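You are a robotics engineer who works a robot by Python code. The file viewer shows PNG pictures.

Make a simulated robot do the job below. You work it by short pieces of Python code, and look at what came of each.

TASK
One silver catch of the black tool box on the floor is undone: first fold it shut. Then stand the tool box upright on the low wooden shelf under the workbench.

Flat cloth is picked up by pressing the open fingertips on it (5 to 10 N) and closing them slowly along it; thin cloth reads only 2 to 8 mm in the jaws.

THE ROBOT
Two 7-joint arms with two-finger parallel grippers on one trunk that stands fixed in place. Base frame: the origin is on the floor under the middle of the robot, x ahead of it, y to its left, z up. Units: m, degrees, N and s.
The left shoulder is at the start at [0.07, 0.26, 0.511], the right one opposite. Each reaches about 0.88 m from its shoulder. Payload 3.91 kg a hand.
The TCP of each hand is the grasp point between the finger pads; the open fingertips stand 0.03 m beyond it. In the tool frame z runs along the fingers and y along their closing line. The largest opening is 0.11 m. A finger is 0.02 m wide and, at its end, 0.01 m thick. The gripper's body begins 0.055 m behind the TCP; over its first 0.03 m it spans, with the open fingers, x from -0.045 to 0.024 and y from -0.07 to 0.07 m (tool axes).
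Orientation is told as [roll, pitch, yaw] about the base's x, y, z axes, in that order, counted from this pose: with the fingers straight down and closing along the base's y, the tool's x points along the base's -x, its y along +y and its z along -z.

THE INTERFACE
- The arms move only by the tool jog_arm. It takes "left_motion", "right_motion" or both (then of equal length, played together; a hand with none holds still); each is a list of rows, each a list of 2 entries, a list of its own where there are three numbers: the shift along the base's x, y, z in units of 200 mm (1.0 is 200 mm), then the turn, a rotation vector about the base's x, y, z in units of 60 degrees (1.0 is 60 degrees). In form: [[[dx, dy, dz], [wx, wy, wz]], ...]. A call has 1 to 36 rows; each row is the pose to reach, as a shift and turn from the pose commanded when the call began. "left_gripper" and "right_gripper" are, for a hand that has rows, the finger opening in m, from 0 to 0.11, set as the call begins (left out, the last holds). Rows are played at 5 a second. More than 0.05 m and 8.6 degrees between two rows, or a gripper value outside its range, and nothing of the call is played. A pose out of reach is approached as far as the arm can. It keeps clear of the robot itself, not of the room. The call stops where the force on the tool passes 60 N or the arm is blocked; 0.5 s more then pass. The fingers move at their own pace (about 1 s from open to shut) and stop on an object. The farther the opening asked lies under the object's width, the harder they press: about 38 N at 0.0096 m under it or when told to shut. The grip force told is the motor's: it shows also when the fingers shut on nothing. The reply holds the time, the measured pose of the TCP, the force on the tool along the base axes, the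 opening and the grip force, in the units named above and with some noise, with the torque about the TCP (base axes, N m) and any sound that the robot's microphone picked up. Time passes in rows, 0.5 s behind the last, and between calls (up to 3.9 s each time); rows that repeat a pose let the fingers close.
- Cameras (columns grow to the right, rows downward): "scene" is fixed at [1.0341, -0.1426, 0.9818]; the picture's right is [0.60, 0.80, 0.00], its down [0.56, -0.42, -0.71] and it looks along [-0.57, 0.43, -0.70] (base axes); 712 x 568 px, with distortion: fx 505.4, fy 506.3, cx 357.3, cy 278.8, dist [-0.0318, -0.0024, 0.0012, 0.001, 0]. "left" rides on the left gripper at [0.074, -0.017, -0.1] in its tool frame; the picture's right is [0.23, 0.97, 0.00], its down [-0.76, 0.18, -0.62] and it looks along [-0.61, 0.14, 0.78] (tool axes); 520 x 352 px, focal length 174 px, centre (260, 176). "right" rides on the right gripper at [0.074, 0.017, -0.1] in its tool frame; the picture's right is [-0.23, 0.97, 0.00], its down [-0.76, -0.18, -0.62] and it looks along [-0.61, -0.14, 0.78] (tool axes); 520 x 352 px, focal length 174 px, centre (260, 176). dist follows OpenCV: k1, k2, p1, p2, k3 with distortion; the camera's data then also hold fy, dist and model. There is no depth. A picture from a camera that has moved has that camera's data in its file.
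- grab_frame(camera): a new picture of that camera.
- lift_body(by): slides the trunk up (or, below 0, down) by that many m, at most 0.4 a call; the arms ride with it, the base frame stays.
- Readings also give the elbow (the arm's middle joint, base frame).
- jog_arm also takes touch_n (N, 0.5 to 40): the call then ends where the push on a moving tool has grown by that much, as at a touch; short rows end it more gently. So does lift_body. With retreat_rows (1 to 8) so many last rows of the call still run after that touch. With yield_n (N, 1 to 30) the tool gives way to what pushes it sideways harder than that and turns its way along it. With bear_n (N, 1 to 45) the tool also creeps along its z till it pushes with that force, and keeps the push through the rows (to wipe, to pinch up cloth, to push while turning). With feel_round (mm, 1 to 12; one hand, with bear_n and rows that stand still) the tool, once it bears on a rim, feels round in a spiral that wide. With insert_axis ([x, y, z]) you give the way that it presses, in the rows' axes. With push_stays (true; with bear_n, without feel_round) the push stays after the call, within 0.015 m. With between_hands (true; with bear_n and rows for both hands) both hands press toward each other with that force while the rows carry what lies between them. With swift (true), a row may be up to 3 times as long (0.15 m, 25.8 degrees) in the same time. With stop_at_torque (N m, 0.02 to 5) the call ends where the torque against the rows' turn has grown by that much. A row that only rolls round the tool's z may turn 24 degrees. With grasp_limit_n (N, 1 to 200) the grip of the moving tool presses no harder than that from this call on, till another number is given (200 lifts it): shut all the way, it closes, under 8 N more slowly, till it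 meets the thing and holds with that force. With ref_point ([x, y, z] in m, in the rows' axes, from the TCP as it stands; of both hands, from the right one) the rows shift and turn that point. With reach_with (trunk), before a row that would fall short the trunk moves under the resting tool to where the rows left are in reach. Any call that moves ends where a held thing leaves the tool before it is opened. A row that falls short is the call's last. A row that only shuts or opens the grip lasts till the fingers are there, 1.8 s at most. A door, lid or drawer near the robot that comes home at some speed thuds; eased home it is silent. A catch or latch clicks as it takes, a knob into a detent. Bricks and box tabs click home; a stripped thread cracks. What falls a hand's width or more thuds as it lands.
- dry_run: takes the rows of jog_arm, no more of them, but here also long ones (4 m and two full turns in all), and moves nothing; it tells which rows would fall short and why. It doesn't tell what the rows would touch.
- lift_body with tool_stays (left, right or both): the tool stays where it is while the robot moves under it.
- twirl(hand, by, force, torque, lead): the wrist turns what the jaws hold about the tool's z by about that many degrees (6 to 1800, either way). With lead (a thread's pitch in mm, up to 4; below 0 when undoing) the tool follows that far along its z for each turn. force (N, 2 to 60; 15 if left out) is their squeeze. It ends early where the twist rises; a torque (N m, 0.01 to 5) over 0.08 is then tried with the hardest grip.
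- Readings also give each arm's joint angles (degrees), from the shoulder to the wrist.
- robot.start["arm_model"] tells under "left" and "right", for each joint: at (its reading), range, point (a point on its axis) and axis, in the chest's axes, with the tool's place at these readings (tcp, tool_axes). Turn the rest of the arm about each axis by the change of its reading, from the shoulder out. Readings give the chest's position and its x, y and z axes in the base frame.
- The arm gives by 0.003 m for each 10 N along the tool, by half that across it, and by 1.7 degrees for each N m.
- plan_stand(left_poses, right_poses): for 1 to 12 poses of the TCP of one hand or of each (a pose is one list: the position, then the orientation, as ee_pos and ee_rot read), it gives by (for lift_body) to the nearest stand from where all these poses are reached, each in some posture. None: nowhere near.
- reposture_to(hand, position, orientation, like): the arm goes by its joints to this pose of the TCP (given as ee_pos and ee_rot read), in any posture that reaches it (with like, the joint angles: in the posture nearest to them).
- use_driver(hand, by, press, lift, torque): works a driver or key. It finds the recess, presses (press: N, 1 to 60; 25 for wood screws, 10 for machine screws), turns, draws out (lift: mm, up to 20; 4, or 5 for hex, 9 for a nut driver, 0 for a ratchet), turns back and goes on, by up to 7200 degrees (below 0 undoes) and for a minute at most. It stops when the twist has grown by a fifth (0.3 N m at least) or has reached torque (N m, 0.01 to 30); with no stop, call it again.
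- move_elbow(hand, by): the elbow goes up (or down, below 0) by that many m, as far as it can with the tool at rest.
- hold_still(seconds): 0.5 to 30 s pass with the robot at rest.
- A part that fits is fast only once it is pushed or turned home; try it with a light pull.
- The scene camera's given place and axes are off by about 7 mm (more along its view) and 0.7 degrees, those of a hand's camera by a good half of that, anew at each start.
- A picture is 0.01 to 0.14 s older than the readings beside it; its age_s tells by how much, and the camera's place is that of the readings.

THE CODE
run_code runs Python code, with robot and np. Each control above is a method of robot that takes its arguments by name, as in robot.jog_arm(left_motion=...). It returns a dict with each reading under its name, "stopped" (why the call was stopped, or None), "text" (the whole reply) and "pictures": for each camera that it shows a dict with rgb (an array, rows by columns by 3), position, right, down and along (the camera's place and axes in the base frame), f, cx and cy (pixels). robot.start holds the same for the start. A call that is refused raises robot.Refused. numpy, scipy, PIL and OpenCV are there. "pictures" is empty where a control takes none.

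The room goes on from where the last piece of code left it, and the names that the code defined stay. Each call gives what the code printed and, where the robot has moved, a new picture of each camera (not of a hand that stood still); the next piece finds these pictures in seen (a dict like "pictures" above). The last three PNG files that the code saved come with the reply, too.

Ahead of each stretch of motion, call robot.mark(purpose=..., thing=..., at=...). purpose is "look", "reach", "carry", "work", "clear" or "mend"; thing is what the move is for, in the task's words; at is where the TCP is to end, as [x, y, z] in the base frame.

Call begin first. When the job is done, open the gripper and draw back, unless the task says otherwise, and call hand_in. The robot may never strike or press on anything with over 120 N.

Request:
begin()

```text
The code runs in /workdir/runs/start0.
clock: 0.0
left_ee_pos: [0.4275, 0.4198, 0.4453]
left_ee_rot: [0.0, 0.0, 0.0]
left_wrist_force: [-0.9, 0.3, -0.2]
left_moment: [0.01, 0.03, 0.02]
left_finger_gap: 0.1098
left_finger_force: 0.0
left_joint angles: [122.4, -17.2, 91.7, 114.9, 83.7, 31.3, 170.9]
left_elbow: [0.384, 0.179, 0.708]
right_ee_pos: [0.4578, -0.0184, 0.5559]
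right_ee_rot: [0.0, 0.1, 0.0]
right_wrist_force: [1.1, 1.4, 0.6]
right_moment: [0.01, 0.02, 0.02]
right_finger_gap: 0.1099
right_finger_force: 0.0
right_joint angles: [151.7, -2.4, -125.0, 91.8, -48.3, 60.4, -172.3]
right_elbow: [0.2648, -0.2192, 0.8331]
trunk travel left (down, up): [-0.021, 0.919]
chest position: [0.0001, 0.0002, 0.5105]
chest axes: [[1.0, 0.0, -0.0002], [0.0, 1.0, -0.0001], [0.0002, 0.0001, 1.0]]
at 0 s; pictures: scene, right, left
```

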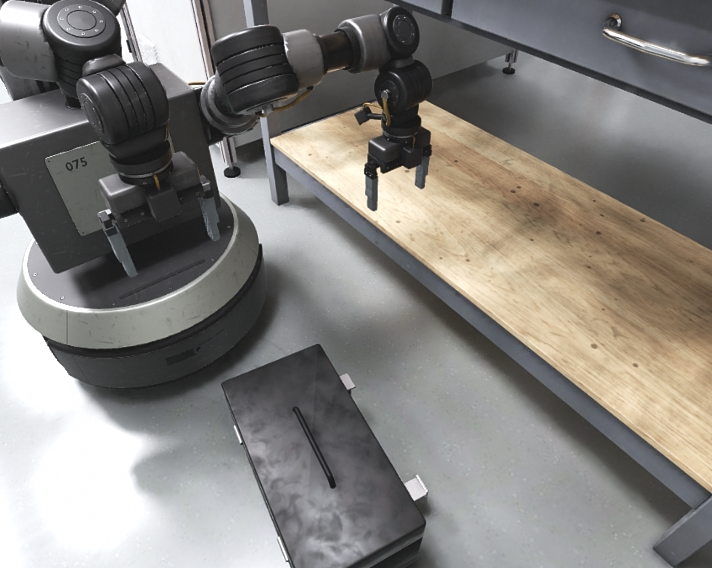

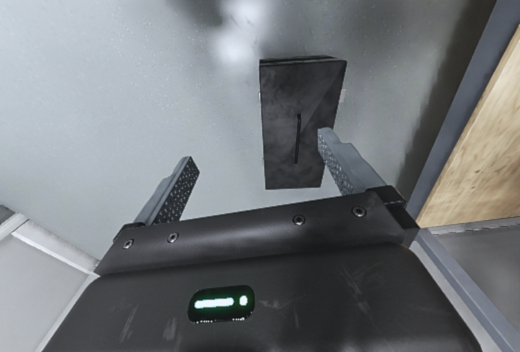

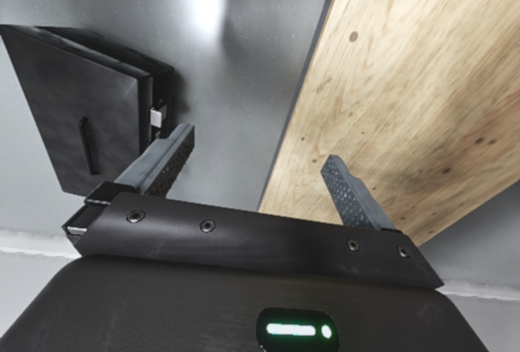

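```python
import numpy as np, cv2
from PIL import Image
S=robot.start
print(S.keys())
for k,p in S['pictures'].items():
    print(k,{a:(b if a!='rgb' else b.shape) for a,b in p.items()})
print(S['arm_model'])
def crop(p,box,sc,name):
    im=Image.fromarray(p['rgb']).crop(box)
    im=im.resize((int(im.width*sc),int(im.height*sc)),Image.BICUBIC); im.save(name)
P=S['pictures']
crop(P['scene'],(200,320,460,568),4,'a.png')
crop(P['left'],(0,0,220,220),4.5,'b.png')
crop(P['right'],(230,40,380,200),6,'c.png')
```

```text
dict_keys(['stopped', 'text', 'clock', 'left_ee_pos', 'left_ee_rot', 'left_wrist_force', 'left_moment', 'left_finger_gap', 'left_finger_force', 'left_joint angles', 'left_elbow', 'right_ee_pos', 'right_ee_rot', 'right_wrist_force', 'right_moment', 'right_finger_gap', 'right_finger_force', 'right_joint angles', 'right_elbow', 'trunk travel left (down, up)', 'chest position', 'chest axes', 'pictures', 'arm_model'])
scene {'position': array([ 1.0341, -0.1426,  0.9818]), 'right': array([0.5973, 0.802 , 0.    ]), 'down': array([ 0.5622, -0.4186, -0.7132]), 'along': array([-0.572 ,  0.426 , -0.7009]), 'f': 505.4, 'cx': 357.3, 'cy': 278.8, 'fy': 506.3, 'dist': array([-0.0318, -0.0024,  0.0012,  0.001 ,  0.    ]), 'model': 'radial', 'age_s': 0.047, 'rgb': (568, 712, 3)}
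right {'position': array([3.840e-01, 3.000e-04, 6.568e-01]), 'right': array([ 0.2264,  0.974 , -0.0015]), 'down': array([ 0.7625, -0.1762,  0.6226]), 'along': array([ 0.6062, -0.1421, -0.7826]), 'f': 174.2, 'cx': 260.0, 'cy': 176.0, 'age_s': 0.016, 'rgb': (352, 520, 3)}
left {'position': array([0.353 , 0.4016, 0.5458]), 'right': array([-0.226 ,  0.9741, -0.001 ]), 'down': array([0.7616, 0.1773, 0.6233]), 'along': array([ 0.6073,  0.14  , -0.782 ]), 'f': 174.2, 'cx': 260.0, 'cy': 176.0, 'age_s': 0.032, 'rgb': (352, 520, 3)}
{'left': {'at': [122.36, -17.16, 91.66, 114.93, 83.65, 31.33, 170.86], 'range': [[-66.0, 170.0], [-23.0, 147.0], [-147.0, 147.0], [2.0, 144.0], [-84.0, 84.0], [-115.0, 115.0], [-172.0, 172.0]], 'point': [[0.0699, 0.1877, 0.0001], [0.0699, 0.2601, 0.0001], [0.1615, 0.2266, 0.0582], [0.3835, 0.1781, 0.1978], [0.3864, 0.4121, 0.192], [0.4262, 0.4185, 0.1257], [0.4262, 0.4185, 0.0707]], 'axis': [[0.0, -1.0, -0.0001], [-0.5353, -0.0001, 0.8446], [-0.8071, 0.295, -0.5115], [-0.5279, 0.0276, 0.8489], [-0.8434, -0.1351, -0.5201], [-0.1581, 0.9874, -0.0002], [-0.0002, 0.0002, 1.0]], 'slides': [False, False, False, False, False, False, False], 'tcp': [0.4262, 0.4184, -0.0643], 'tool_axes': [[-1.0, 0.0008, -0.0002], [0.0008, 1.0, -0.0002], [0.0002, -0.0002, -1.0]]}, 'right': {'at': [151.67, -2.35, -125.0, 91.79, -48.26, 60.41, -172.31], 'range': [[-66.0, 170.0], [-23.0, 147.0], [-147.0, 147.0], [2.0, 144.0], [-84.0, 84.0], [-115.0, 115.0], [-172.0, 172.0]], 'point': [[0.0699, -0.1878, 0.0001], [0.0699, -0.2602, 0.0001], [0.1237, -0.2555, 0.0999], [0.2645, -0.2193, 0.3235], [0.3896, -0.0277, 0.2741], [0.4564, -0.0187, 0.2359], [0.4565, -0.0187, 0.1809]], 'axis': [[0.0, -1.0, -0.0001], [0.8803, 0.0, -0.4744], [0.474, 0.041, 0.8795], [-0.7322, 0.5731, 0.3679], [0.4891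, 0.0665, 0.8697], [-0.1338, 0.991, -0.0005], [0.0003, -0.0005, -1.0]], 'slides': [False, False, False, False, False, False, False], 'tcp': [0.4565, -0.0188, 0.0459], 'tool_axes': [[-1.0, 0.0001, -0.0003], [0.0001, 1.0, -0.0005], [0.0003, -0.0005, -1.0]]}}
at 0 s; pictures: a.png, b.png, c.png
```

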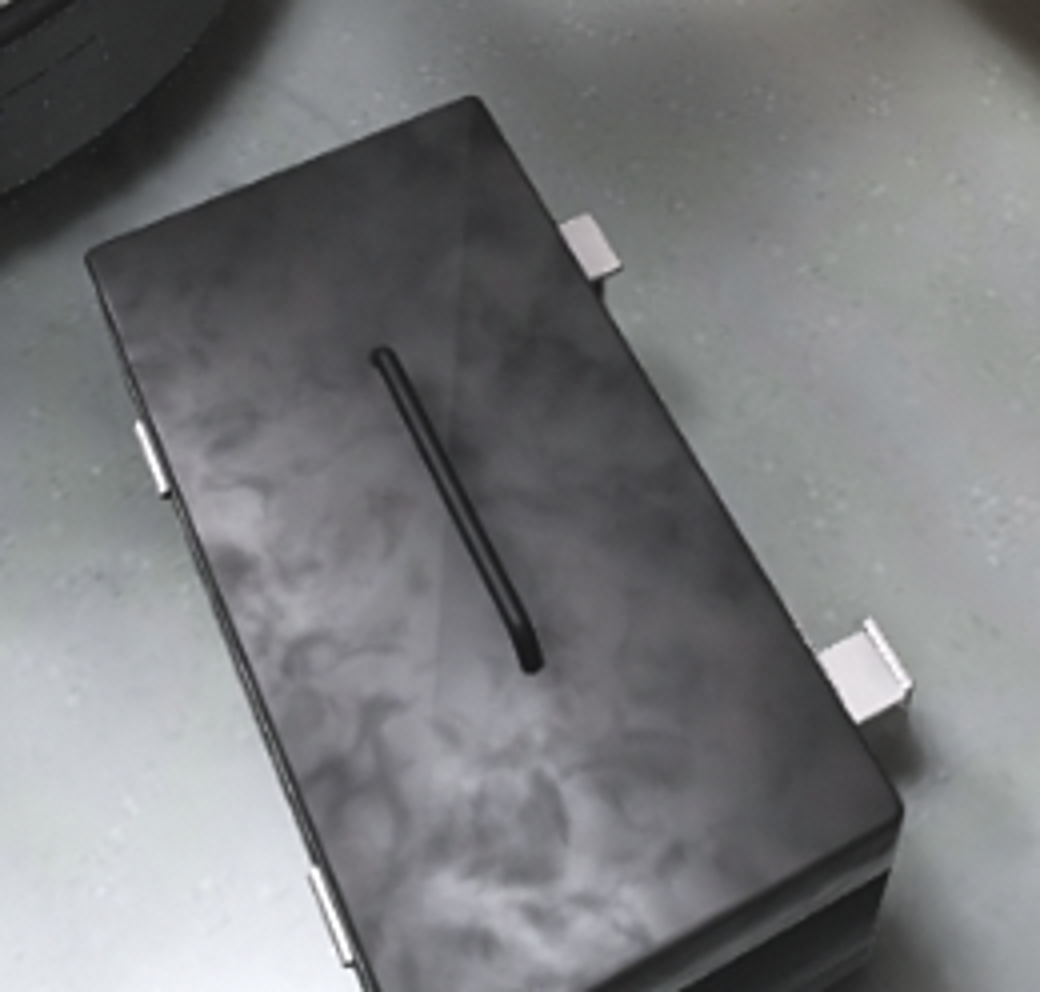

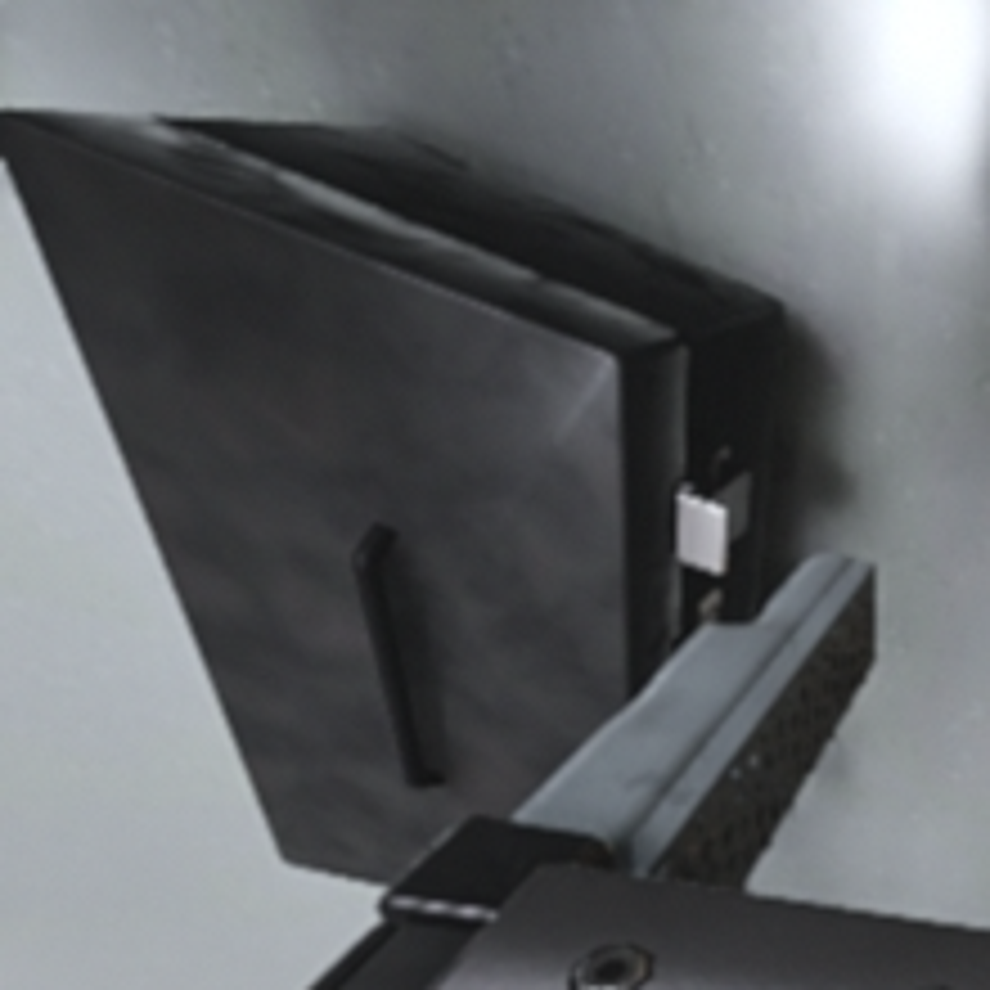

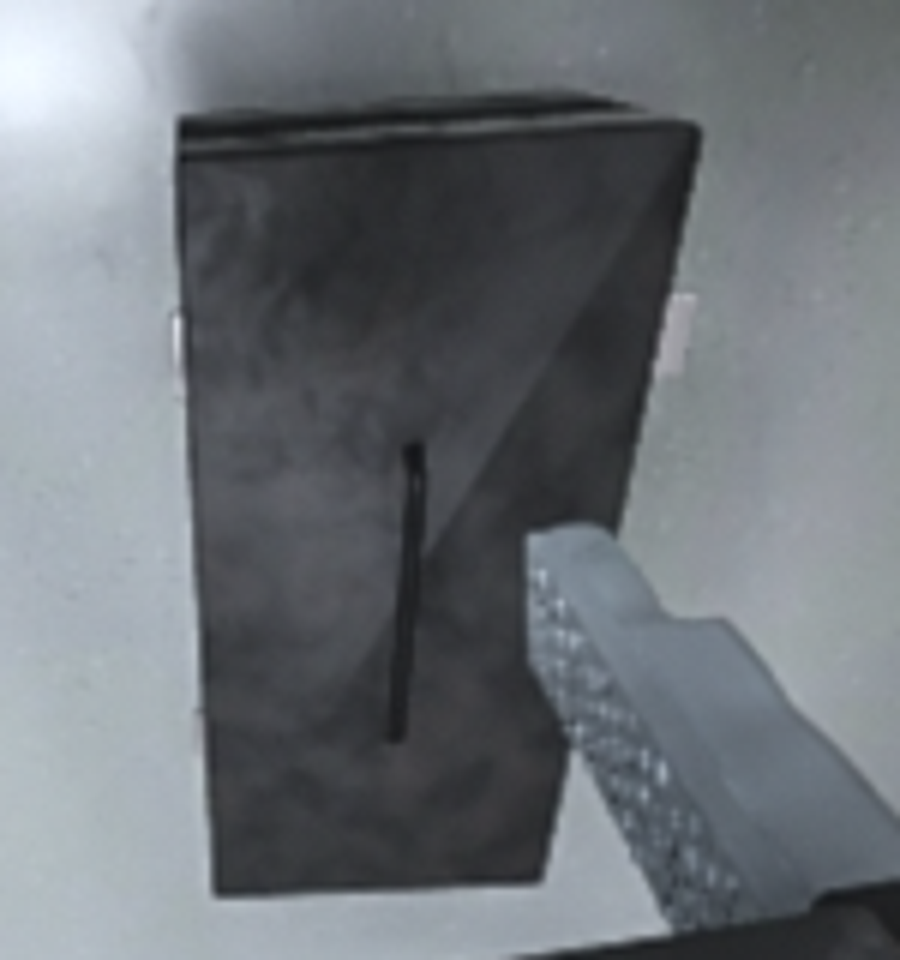

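```python
def ray(p,u,v):
    if 'dist' in p:
        K=np.array([[p['f'],0,p['cx']],[0,p['fy'],p['cy']],[0,0,1]])
        x,y=cv2.undistortPoints(np.array([[[u,v]]],float),K,np.array(p['dist']))[0,0]
    else:
        x,y=(u-p['cx'])/p['f'],(v-p['cy'])/p['f']
    d=x*np.array(p['right'])+y*np.array(p['down'])+np.array(p['along'])
    return np.array(p['position']),d/np.linalg.norm(d)
def proj(p,X):
    X=np.atleast_2d(X)-np.array(p['position'])
    c=np.stack([X@np.array(p['right']),X@np.array(p['down']),X@np.array(p['along'])],1)
    K=np.array([[p['f'],0,p['cx']],[0,p.get('fy',p['f']),p['cy']],[0,0,1]])
    return cv2.projectPoints(c,np.zeros(3),np.zeros(3),K,np.array(p.get('dist',np.zeros(5)),float))[0][:,0]
def tri(*obs):
    A=np.zeros((3,3));b=np.zeros(3);R=[]
    for p,u,v in obs:
        o,d=ray(p,u,v);M=np.eye(3)-np.outer(d,d);A+=M;b+=M@o;R.append((o,M))
    X=np.linalg.solve(A,b)
    return X.round(4),[round(float(np.linalg.norm(M@(X-o))),4) for o,M in R]
def onz(p,u,v,z):
    o,d=ray(p,u,v);return (o+d*(z-o[2])/d[2]).round(4)
sc=lambda u,v:(P['scene'],200+u/4-.5,320+v/4-.5)
lf=lambda u,v:(P['left'],u/4.5-.5,v/4.5-.5)
rt=lambda u,v:(P['right'],230+u/6-.5,40+v/6-.5)
print('near left',tri(sc(478,95),lf(620,357),rt(700,125)))
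print('near right',tri(sc(85,255),rt(180,160)))
print('far left',tri(sc(903,810),rt(542,882)))
print('far right',tri(lf(283,860),rt(215,895)))
print('handle near top',tri(sc(381,350),lf(362,560),rt(415,470)))
print('handle far top',tri(sc(520,622),lf(415,780),rt(397,738)))
print('handle far foot',tri(sc(532,668),lf(438,778)))
print('catch near outer near',tri(sc(588,213),lf(726,505),rt(697,295)))
print('catch near outer far',tri(sc(622,266),lf(724,575),rt(680,372)))
for n,uv in dict(shelf1=(271,140),shelf2=(711,490),shelf3=(430,100),shelf4=(711,249)).items():
    print(n,[onz(P['scene'],*uv,z) for z in (0.15,.2,.25)])
print('leg foot',onz(P['scene'],277,205,0),onz(P['scene'],289,201,0),onz(P['scene'],655,547,0))
crop(P['scene'],(320,350,450,530),6,'a.png')
crop(P['scene'],(230,0,712,300),2.4,'b.png')
crop(P['left'],(0,0,520,352),2.4,'c.png')
```

```text
near left (array([0.4697, 0.1837, 0.1644]), [0.004, 0.0012, 0.0044])
near right (array([ 0.4358, -0.0192,  0.1585]), [0.0053, 0.0053])
far left (array([0.863 , 0.118 , 0.1669]), [0.0017, 0.0017])
far right (array([ 0.8229, -0.0813,  0.1749]), [0.0015, 0.0015])
handle near top (array([0.5783, 0.0601, 0.185 ]), [0.0036, 0.0029, 0.0045])
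handle far top (array([0.7199, 0.0378, 0.1867]), [0.0026, 0.0007, 0.0026])
handle far foot (array([0.7328, 0.0329, 0.1696]), [0.0012, 0.0012])
catch near outer near (array([0.5427, 0.2016, 0.1279]), [0.0048, 0.002, 0.0046])
catch near outer far (array([0.5791, 0.1964, 0.1292]), [0.0051, 0.0028, 0.003])
shelf1 [array([-0.3335,  0.5231,  0.15  ]), array([-0.2513,  0.4831,  0.2   ]), array([-0.1691,  0.443 ,  0.25  ])]
shelf2 [array([1.1115, 0.5372, 0.15  ]), array([1.1068, 0.4963, 0.2   ]), array([1.1022, 0.4555, 0.25  ])]
shelf3 [array([-0.2397,  1.1408,  0.15  ]), array([-0.1632,  1.0636,  0.2   ]), array([-0.0866,  0.9865,  0.25  ])]
shelf4 [array([0.8044, 1.1484, 0.15  ]), array([0.8182, 1.0708, 0.2   ]), array([0.832 , 0.9932, 0.25  ])]
leg foot [-0.1988  0.4488 -0.    ] [-0.1943  0.4917  0.    ] [1.1151 0.4737 0.    ]
at 0 s; pictures: a.png, b.png, c.png
```

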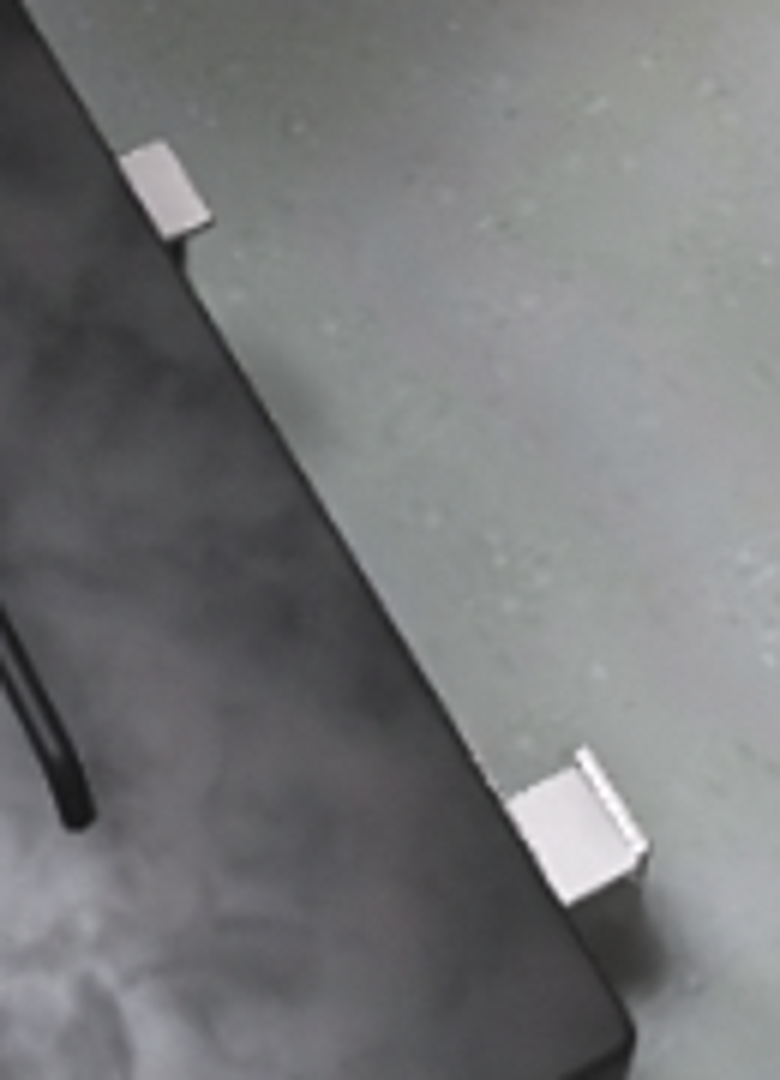

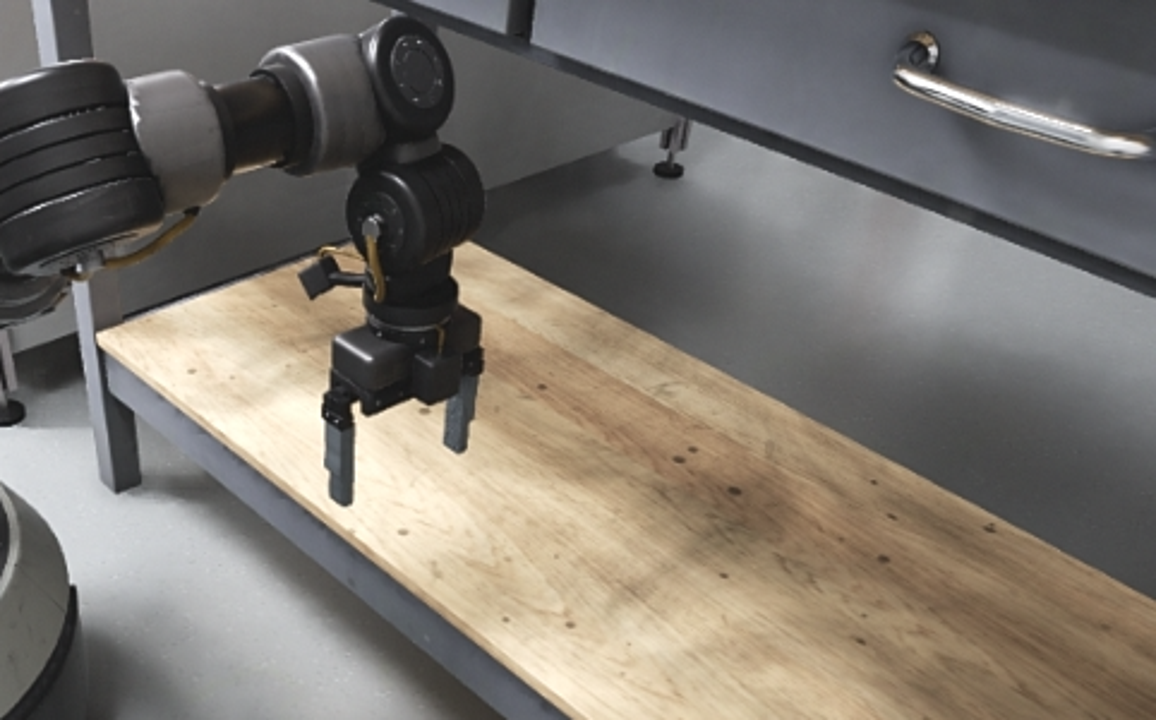

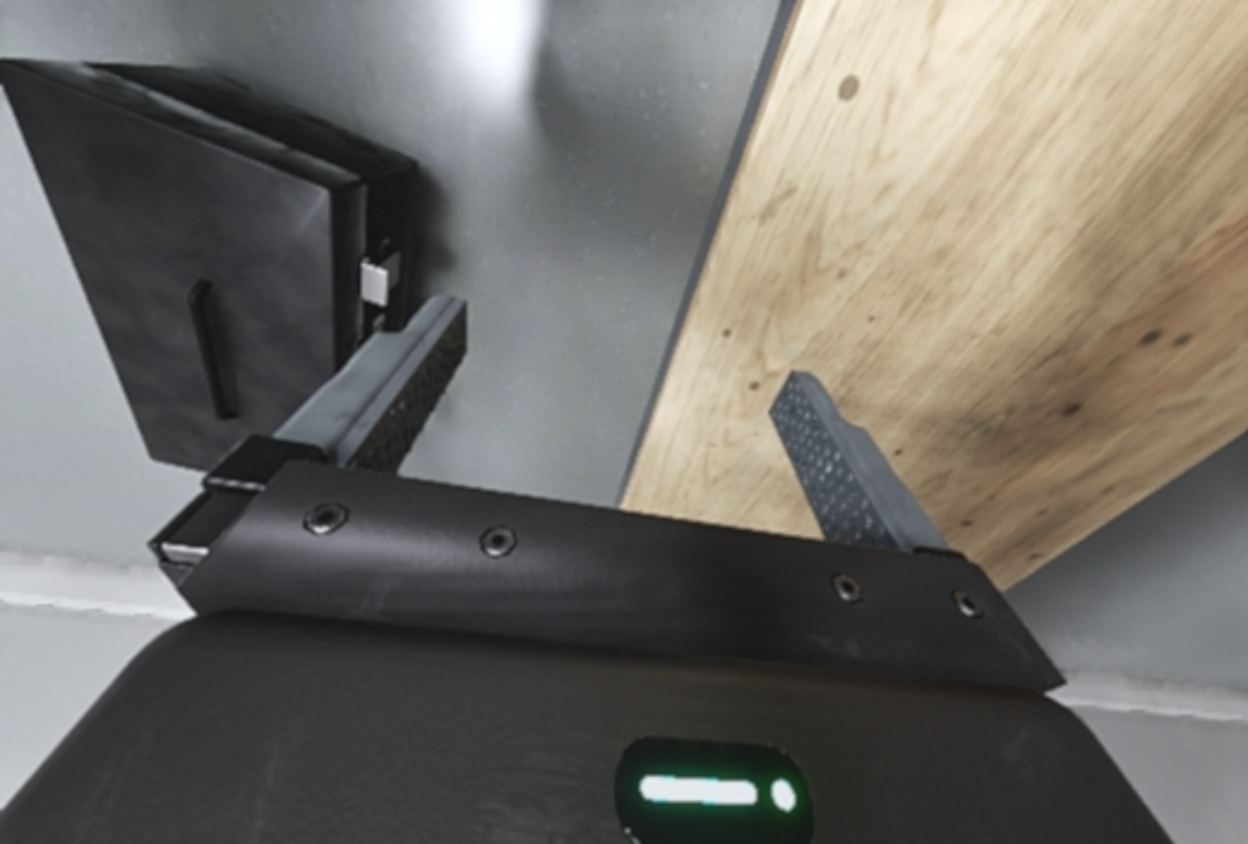

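```python
s2=lambda u,v:(P['scene'],230+u/2.4-.5,v/2.4-.5)
l2=lambda u,v:(P['left'],u/2.4-.5,v/2.4-.5)
for a,b in zip([(680,459),(692,449),(735,491),(723,576),(570,624),(533,619),(403,532)],[(1151,338),(1183,340),(1072,409),(898,452),(754,385),(726,333),(848,88)]):
    print(tri(s2(*a),l2(*b)))
print('shelf edge L',[onz(*l2(*q),0.2) for q in [(803,0),(620,510),(1247,432),(1005,590)]])
print('shelf edge R',[onz(P['right'],*q,0.2) for q in [(519,22),(418,225)]])
# drawer lower edge
for uv in [(372,0),(531,55),(1156,296),(920,50),(905,75),(1150,148)]:
    o,d=ray(*s2(*uv)); print(uv,[(o+d*(y-o[1])/d[1]).round(3) for y in (0.42,0.46,0.5)])
s3=lambda u,v:(P['scene'],320+u/6-.5,350+v/6-.5)
for uv in [(507,803),(567,905),(575,765),(583,745),(648,848),(635,868)]:
    print(uv,[onz(*s3(*uv),z) for z in (0.08,0.1,0.12)])
print('bottom corner',onz(*lf(785,305),0), 'lid lower', [onz(*lf(688,345),z) for z in (0.12,0.13)])
crop(P['left'],(135,85,185,150),16,'a.png')
crop(P['scene'],(395,465,440,515),20,'b.png')
crop(P['right'],(0,0,520,352),2.4,'c.png')
```

```text
(array([0.4075, 0.8242, 0.2461]), [0.0083, 0.0083])
(array([0.4033, 0.8479, 0.2473]), [0.0084, 0.0084])
(array([0.4782, 0.8286, 0.2436]), [0.008, 0.008])
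(array([0.5593, 0.7141, 0.2407]), [0.0084, 0.0084])
(array([0.5204, 0.549 , 0.2369]), [0.0079, 0.0079])
(array([0.4893, 0.5213, 0.2274]), [0.003, 0.003])
(array([0.3183, 0.5218, 0.2267]), [0.0087, 0.0087])
shelf edge L [array([0.2893, 0.4932, 0.2   ]), array([0.7593, 0.4887, 0.2   ]), array([0.4815, 1.1158, 0.2   ]), array([0.8089, 1.1099, 0.2   ])]
shelf edge R [array([0.4759, 0.5004, 0.2   ]), array([1.1538, 0.5193, 0.2   ])]
(372, 0) [array([0.351, 0.42 , 0.74 ]), array([0.303, 0.46 , 0.722]), array([0.254, 0.5  , 0.705])]
(531, 55) [array([0.501, 0.42 , 0.743]), array([0.463, 0.46 , 0.726]), array([0.425, 0.5  , 0.709])]
(1156, 296) [array([0.873, 0.42 , 0.745]), array([0.862, 0.46 , 0.728]), array([0.851, 0.5  , 0.711])]
(920, 50) [array([0.737, 0.42 , 0.806]), array([0.716, 0.46 , 0.794]), array([0.695, 0.5  , 0.781])]
(905, 75) [array([0.734, 0.42 , 0.795]), array([0.713, 0.46 , 0.781]), array([0.691, 0.5  , 0.768])]
(1150, 148) [array([0.846, 0.42 , 0.798]), array([0.832, 0.46 , 0.785]), array([0.819, 0.5  , 0.771])]
(507, 803) [array([0.7712, 0.1584, 0.08  ]), array([0.777 , 0.1518, 0.1   ]), array([0.7829, 0.1451, 0.12  ])]
(567, 905) [array([0.8051, 0.1527, 0.08  ]), array([0.8102, 0.1462, 0.1   ]), array([0.8153, 0.1396, 0.12  ])]
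(575, 765) [array([0.7746, 0.1827, 0.08  ]), array([0.7804, 0.1754, 0.1   ]), array([0.7861, 0.1682, 0.12  ])]
(583, 745) [array([0.7713, 0.1888, 0.08  ]), array([0.7772, 0.1814, 0.1   ]), array([0.783 , 0.1741, 0.12  ])]
(648, 848) [array([0.8069, 0.1833, 0.08  ]), array([0.8119, 0.1761, 0.1   ]), array([0.8169, 0.1688, 0.12  ])]
(635, 868) [array([0.809 , 0.1762, 0.08  ]), array([0.814 , 0.1691, 0.1   ]), array([0.819, 0.162, 0.12 ])]
bottom corner [0.4666 0.1909 0.    ] lid lower [array([0.4691, 0.1909, 0.12  ]), array([0.4664, 0.1959, 0.13  ])]
at 0 s; pictures: a.png, b.png, c.png
```

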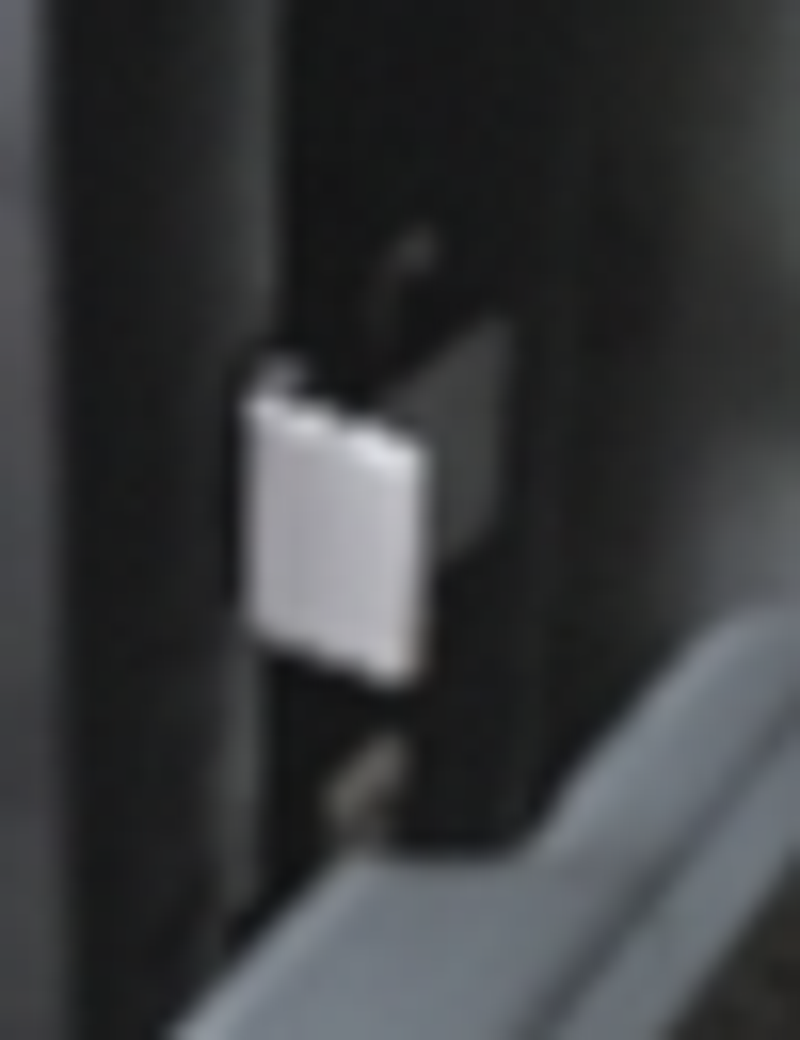

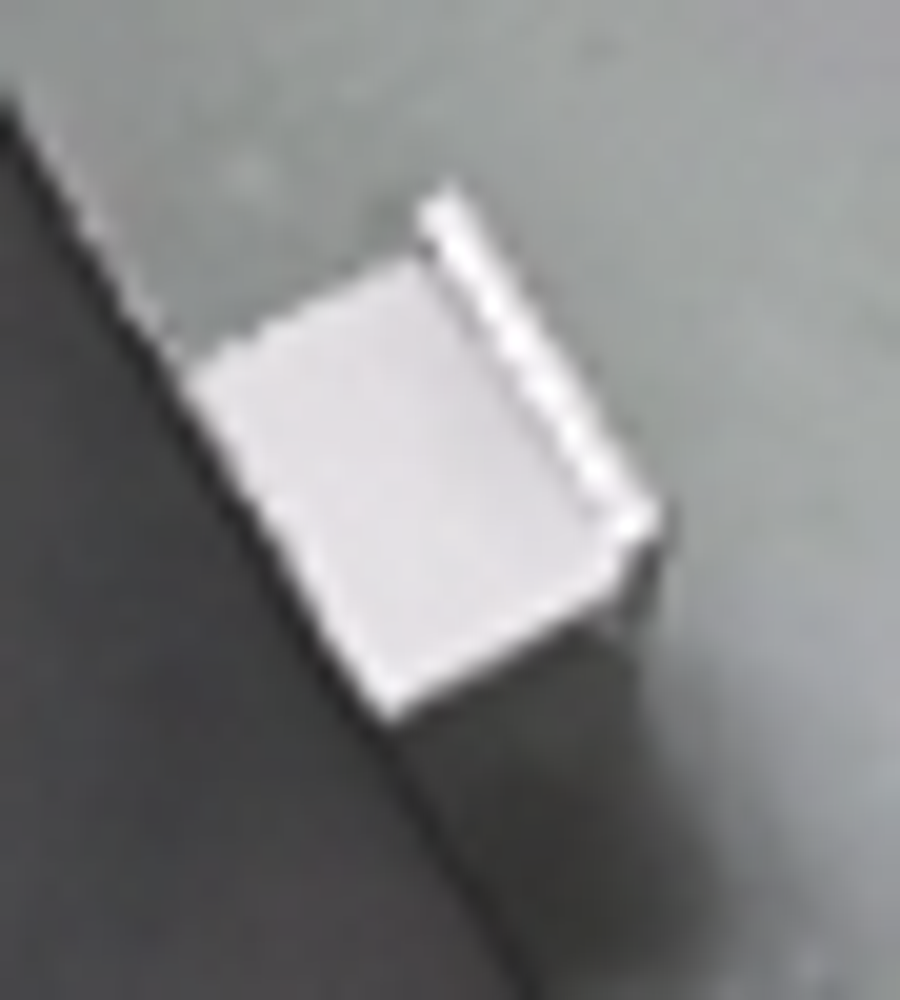

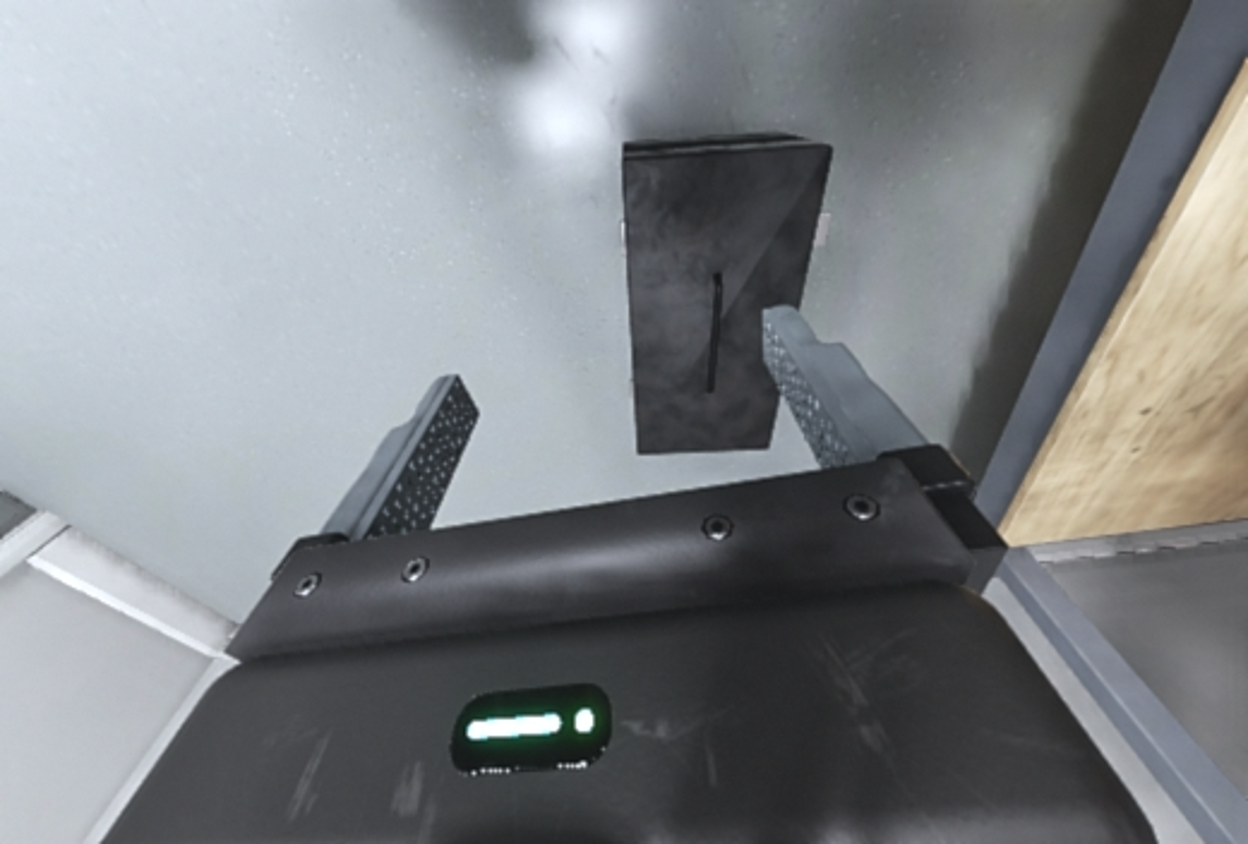

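```python
from scipy.spatial.transform import Rotation as Rot
from scipy.optimize import least_squares
AM=S['arm_model']
R0=np.diag([-1.,1,-1])
def Rof(rpy): return Rot.from_euler('xyz',rpy,degrees=True).as_matrix()@R0
def rpyof(R): return Rot.from_matrix(R@R0.T).as_euler('xyz',degrees=True)
def fk(q,side='left',cz=0.5105):
    m=AM[side];R=np.eye(3);t=np.zeros(3);pts=[];axs=[]
    for i in range(7):
        p=np.array(m['point'][i]);a=np.array(m['axis'][i]);a=a/np.linalg.norm(a)
        pts.append(R@p+t);axs.append(R@a)
        Ri=Rot.from_rotvec(a*np.radians(q[i]-m['at'][i])).as_matrix()
        t=R@(p-Ri@p)+t;R=R@Ri
    o=np.array([0,0,cz])
    return R@np.array(m['tcp'])+t+o,R@np.array(m['tool_axes']).T,np.array(pts)+o,np.array(axs)
def ik(p,R,q0,side='left',cz=0.5105,w=2e-5,extra=None):
    rg=np.array(AM[side]['range'])
    q0=np.clip(q0,rg[:,0]+.01,rg[:,1]-.01)
    def f(q):
        a,b,pts,_=fk(q,side,cz)
        r=np.r_[a-p,0.2*Rot.from_matrix(b@R.T).as_rotvec(),w*(q-q0)]
        return r if extra is None else np.r_[r,extra(q,pts)]
    s=least_squares(f,q0,bounds=(rg[:,0],rg[:,1]))
    return s.x,np.linalg.norm(s.fun[:6])
np.set_printoptions(precision=3,suppress=True,linewidth=160)
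q0=np.array(S['left_joint angles'])
print(fk(np.zeros(7)))
for pitch in (-40,-50,-60):
  for yaw in (-20,-30,-40):
    R=Rof([0,pitch,yaw])
    tip=np.array([0.80,0.185,0.05])
    p=tip-R@np.array([0,-0.06,0.03])
    q,e=ik(p,R,q0)
    print(pitch,yaw,p,q.round(0),round(e,4),fk(q)[2][3], robot.plan_stand(left_poses=[list(p)+[0,pitch,yaw]])['text'][:150])
```

```text
(array([ 0.07 ,  0.26 , -0.367]), array([[-1., -0.,  0.],
       [-0.,  1.,  0.],
       [-0.,  0., -1.]]), array([[ 0.07 ,  0.188,  0.511],
       [ 0.07 ,  0.26 ,  0.511],
       [ 0.07 ,  0.26 ,  0.397],
       [ 0.101,  0.26 ,  0.132],
       [ 0.07 ,  0.26 , -0.1  ],
       [ 0.07 ,  0.26 , -0.177],
       [ 0.07 ,  0.26 , -0.232]]), array([[ 0., -1., -0.],
       [ 1., -0.,  0.],
       [-0., -0.,  1.],
       [ 0., -1., -0.],
       [ 1.,  0.,  0.],
       [ 0., -1., -0.],
       [-0., -0.,  1.]]))
-40 -20 [0.802 0.248 0.073] [ 82.  -3. 147.  45.  34. -15. 172.] 0.0669 [0.442 0.257 0.434] by: None
-40 -30 [0.813 0.247 0.073] [ 80.  -1. 147.  36.  35.  -9. 172.] 0.0535 [0.437 0.27  0.416] by: None
-40 -40 [0.824 0.243 0.073] [ 76.   1. 147.  26.  38.  -4. 172.] 0.0523 [0.431 0.286 0.397] by: None
-50 -20 [0.799 0.249 0.069] [ 80.  -2. 147.  46.  35. -26. 172.] 0.0587 [0.438 0.264 0.419] by: None
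-50 -30 [0.81  0.248 0.069] [ 77.   0. 147.  36.  37. -20. 172.] 0.0463 [0.433 0.28  0.401] by: None
-50 -40 [0.821 0.246 0.069] [ 74.   3. 147.  25.  39. -14. 172.] 0.0481 [0.425 0.297 0.382] by: None
-60 -20 [0.796 0.25  0.065] [ 77.  -1. 147.  45.  36. -36. 172.] 0.0537 [0.433 0.272 0.4  ] by: None
-60 -30 [0.807 0.25  0.065] [ 74.   2. 147.  35.  38. -30. 172.] 0.0432 [0.426 0.289 0.382] by: None
-60 -40 [0.819 0.248 0.065] [ 71.   4. 147.  24.  40. -24. 172.] 0.0484 [0.418 0.306 0.365] by: None
at 0 s; pictures: scene
```

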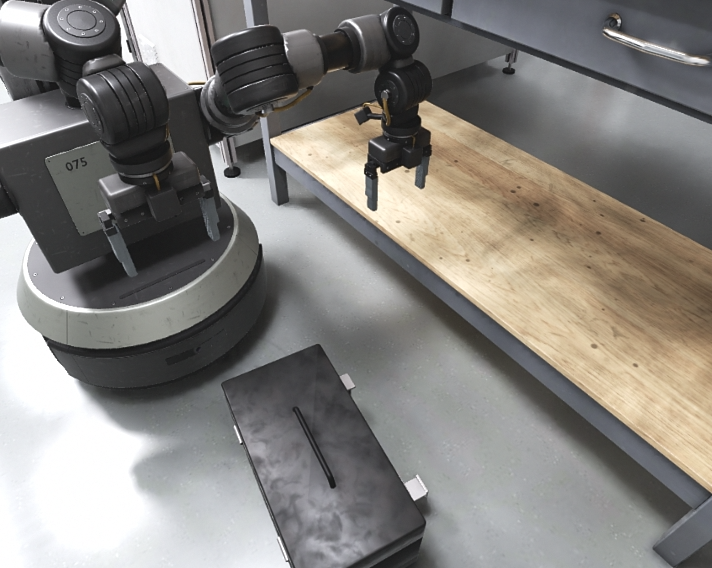

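```python
def Rdir(pitch,yaw,spin):
    # pitch from vertical toward heading yaw; spin about tool z (0: camera underneath, 180: camera on top)
    return Rof([0,-pitch,yaw])@Rot.from_euler('z',spin,degrees=True).as_matrix()
rgL=np.array(AM['left']['range'])
def marg(q): return float(np.min(np.minimum(q-rgL[:,0],rgL[:,1]-q)))
print(Rdir(90,0,90)[:,0])
qs=np.array([80,10,100,40,20,0,100.])
print('catch, closed fingers')
for tip in ([0.795,0.19,0.055],[0.79,0.15,0.12]):
 for pitch in (40,50,60):
  for yaw in (-20,-30,-40):
    R=Rdir(pitch,yaw,90)
    p=np.array(tip)-R@np.array([0,0,0.03])
    q,e=ik(p,R,qs,cz=0.49)
    print(tip,pitch,yaw,q.round(0),round(e,4),fk(q,cz=0.49)[2][3])
print('carry')
for spin in (0,180):
 for pitch in (20,30,40,50):
  for h,yaw in (([0.649,0.049,0.186],-9.4),([0.6,0.3,0.45],0),([0.55,0.64,0.44],0),([0.55,0.64,0.41],0)):
    R=Rdir(pitch,yaw,spin)
    p=np.array(h)-R@np.array([0,0,0.014])
    q,e=ik(p,R,q0 if spin==0 else qs)
    pts=fk(q)[2]
    print(spin,pitch,h,q.round(0),round(e,4),pts[3],pts[4],pts[5])
```

```text
[-0.  1. -0.]
catch, closed fingers
[0.795, 0.19, 0.055] 40 -20 [ 81. -15. 129.  45.  33. -14. 119.] 0.0 [0.434 0.184 0.413]
[0.795, 0.19, 0.055] 40 -30 [ 79. -10. 126.  35.  41. -15. 113.] 0.0 [0.436 0.22  0.398]
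[0.795, 0.19, 0.055] 40 -40 [ 72.  -2.  97.  10.  43. -26. 136.] 0.0001 [0.429 0.277 0.367]
[0.795, 0.19, 0.055] 50 -20 [ 80. -17. 132.  53.  26. -29. 116.] 0.0 [0.43  0.173 0.408]
[0.795, 0.19, 0.055] 50 -30 [ 78. -11. 128.  44.  37. -29. 109.] 0.0 [0.434 0.209 0.394]
[0.795, 0.19, 0.055] 50 -40 [ 74.  -3. 123.  26.  44. -27. 107.] 0.0 [0.429 0.263 0.368]
[0.795, 0.19, 0.055] 60 -20 [ 79. -16. 137.  55.  19. -41. 114.] 0.0 [0.428 0.176 0.395]
[0.795, 0.19, 0.055] 60 -30 [ 76. -11. 131.  46.  33. -41. 106.] 0.0 [0.43  0.212 0.379]
[0.795, 0.19, 0.055] 60 -40 [ 71.  -3. 126.  28.  41. -38. 104.] 0.0 [0.424 0.266 0.352]
[0.79, 0.15, 0.12] 40 -20 [ 90. -23. 130.  57.  36. -15. 119.] 0.0 [0.428 0.134 0.471]
[0.79, 0.15, 0.12] 40 -30 [ 88. -19. 126.  51.  45. -17. 111.] 0.0 [0.436 0.163 0.46 ]
[0.79, 0.15, 0.12] 40 -40 [ 85. -13. 123.  39.  52. -16. 106.] 0.0 [0.442 0.201 0.443]
[0.79, 0.15, 0.12] 50 -20 [ 91. -23. 137.  65.  28. -28. 112.] 0.0 [0.427 0.132 0.473]
[0.79, 0.15, 0.12] 50 -30 [ 87. -20. 129.  58.  41. -31. 107.] 0.0 [0.433 0.155 0.454]
[0.79, 0.15, 0.12] 50 -40 [ 85. -14. 125.  47.  50. -30. 100.] 0.0 [0.44  0.195 0.438]
[0.79, 0.15, 0.12] 60 -20 [ 89. -23. 140.  68.  21. -41. 112.] 0.0 [0.426 0.131 0.46 ]
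[0.79, 0.15, 0.12] 60 -30 [ 86. -19. 132.  62.  36. -44. 104.] 0.0 [0.432 0.157 0.442]
[0.79, 0.15, 0.12] 60 -40 [ 83. -13. 127.  50.  49. -42.  96.] 0.0 [0.439 0.2   0.423]
carry
0 20 [0.649, 0.049, 0.186] [106. -23. 147.  89.  56. -17. 172.] 0.1266 [0.418 0.128 0.585] [0.549 0.231 0.421] [0.558 0.202 0.35 ]
0 20 [0.6, 0.3, 0.45] [147. -12. 147. 108.  38.  17. 172.] 0.0478 [0.298 0.201 0.808] [0.45  0.332 0.689] [0.501 0.327 0.631]
0 20 [0.55, 0.64, 0.44] [135.  22. 121.  72.  57.  34. 172.] 0.0 [0.323 0.429 0.738] [0.418 0.634 0.678] [0.48  0.64  0.632]
0 20 [0.55, 0.64, 0.41] [130.  22. 119.  73.  59.  28. 172.] 0.0 [0.34  0.426 0.72 ] [0.423 0.635 0.654] [0.48  0.64  0.602]
0 30 [0.649, 0.049, 0.186] [105. -23. 147.  91.  57. -26. 172.] 0.1159 [0.42  0.128 0.576] [0.54  0.234 0.406] [0.546 0.206 0.335]
0 30 [0.6, 0.3, 0.45] [147. -12. 147. 114.  39.   5. 172.] 0.0348 [0.293 0.197 0.812] [0.431 0.33  0.678] [0.479 0.325 0.617]
0 30 [0.55, 0.64, 0.44] [130.  20. 110.  77.  70.  14. 172.] 0.0 [0.342 0.415 0.725] [0.394 0.637 0.673] [0.448 0.64  0.617]
0 30 [0.55, 0.64, 0.41] [124.  19. 107.  78.  73.   8. 172.] 0.0 [0.362 0.413 0.699] [0.401 0.639 0.648] [0.448 0.64  0.587]
0 40 [0.649, 0.049, 0.186] [103. -23. 147.  92.  58. -36. 172.] 0.1081 [0.422 0.128 0.564] [0.533 0.236 0.388] [0.535 0.207 0.316]
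0 40 [0.6, 0.3, 0.45] [147. -13. 147. 119.  39.  -8. 172.] 0.0225 [0.292 0.189 0.81 ] [0.415 0.325 0.664] [0.458 0.319 0.6  ]
0 40 [0.55, 0.64, 0.44] [127.  19. 105.  84.  76.  -1. 167.] 0.0 [0.35  0.414 0.715] [0.37  0.64  0.657] [0.419 0.64  0.596]
0 40 [0.55, 0.64, 0.41] [124.  20. 106.  85.  75.  -4. 165.] 0.0 [0.36  0.418 0.697] [0.373 0.642 0.629] [0.419 0.64  0.566]
0 50 [0.649, 0.049, 0.186] [100. -23. 147.  92.  57. -46. 172.] 0.1033 [0.424 0.128 0.547] [0.527 0.236 0.366] [0.525 0.207 0.294]
0 50 [0.6, 0.3, 0.45] [146. -15. 147. 124.  40. -23. 172.] 0.0112 [0.297 0.18  0.804] [0.402 0.317 0.646] [0.439 0.311 0.578]
0 50 [0.55, 0.64, 0.44] [128.  21. 106.  89.  78. -11. 159.] 0.0 [0.345 0.426 0.713] [0.345 0.646 0.631] [0.394 0.64  0.571]
0 50 [0.55, 0.64, 0.41] [125.  23. 108.  90.  78. -14. 156.] 0.0 [0.354 0.432 0.695] [0.347 0.648 0.603] [0.394 0.64  0.541]
180 20 [0.649, 0.049, 0.186] [ 85. -23.  82.   2.  78.  -2. 103.] 0.0534 [0.429 0.141 0.483] [0.634 0.029 0.461] [0.646 0.033 0.384]
180 20 [0.6, 0.3, 0.45] [136. -23. 128.  99.  60.  19.  17.] 0.0 [0.333 0.135 0.754] [0.482 0.307 0.702] [0.53  0.3   0.642]
180 20 [0.55, 0.64, 0.44] [121.  20.  99.  62.  84.  15.   8.] 0.0 [0.367 0.419 0.686] [0.436 0.643 0.695] [0.48  0.64  0.632]
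180 20 [0.55, 0.64, 0.41] [117.  20.  97.  64.  84.  10.   6.] 0.0 [0.38  0.415 0.666] [0.441 0.641 0.669] [0.48  0.64  0.602]
180 30 [0.649, 0.049, 0.186] [ 84. -23.  86.   2.  74.   4. 103.] 0.0816 [0.429 0.141 0.477] [0.633 0.029 0.455] [0.648 0.026 0.379]
180 30 [0.6, 0.3, 0.45] [141. -23. 134. 109.  50.   7.   9.] 0.0 [0.313 0.133 0.773] [0.451 0.301 0.688] [0.498 0.3   0.627]
180 30 [0.55, 0.64, 0.44] [121.  18.  96.  73.  84.   3.  -1.] 0.0 [0.371 0.408 0.688] [0.406 0.64  0.682] [0.448 0.64  0.617]
180 30 [0.55, 0.64, 0.41] [117.  18.  96.  75.  84.  -1.  -3.] 0.0 [0.383 0.408 0.667] [0.411 0.64  0.655] [0.448 0.64  0.587]
180 40 [0.649, 0.049, 0.186] [ 83. -23.  88.   2.  69.   9. 102.] 0.1095 [0.428 0.141 0.471] [0.632 0.029 0.446] [0.65  0.021 0.371]
180 40 [0.6, 0.3, 0.45] [143. -23. 137. 117.  47.  -7.   4.] 0.0 [0.305 0.132 0.78 ] [0.426 0.299 0.671] [0.469 0.3   0.606]
180 40 [0.55, 0.64, 0.44] [122.  19.  98.  81.  84.  -7. -10.] 0.0 [0.369 0.409 0.691] [0.377 0.642 0.661] [0.419 0.64  0.596]
180 40 [0.55, 0.64, 0.41] [118.  19.  99.  83.  84. -11. -12.] 0.0 [0.379 0.412 0.671] [0.381 0.643 0.634] [0.419 0.64  0.566]
180 50 [0.649, 0.049, 0.186] [100. -23. 147.  90.  55. -43.  -4.] 0.103 [0.424 0.128 0.548] [0.534 0.233 0.37 ] [0.535 0.206 0.298]
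180 50 [0.6, 0.3, 0.45] [142. -23. 138. 123.  47. -22.  -1.] 0.0 [0.308 0.131 0.777] [0.408 0.3   0.65 ] [0.444 0.3   0.581]
180 50 [0.55, 0.64, 0.44] [124.  21. 101.  88.  84. -15. -19.] 0.0 [0.36  0.421 0.696] [0.349 0.647 0.634] [0.394 0.64  0.571]
180 50 [0.55, 0.64, 0.41] [120.  21. 103.  89.  84. -18. -22.] 0.0 [0.368 0.426 0.676] [0.352 0.649 0.606] [0.394 0.64  0.541]
at 0 s; pictures: none, as the robot has not moved
```

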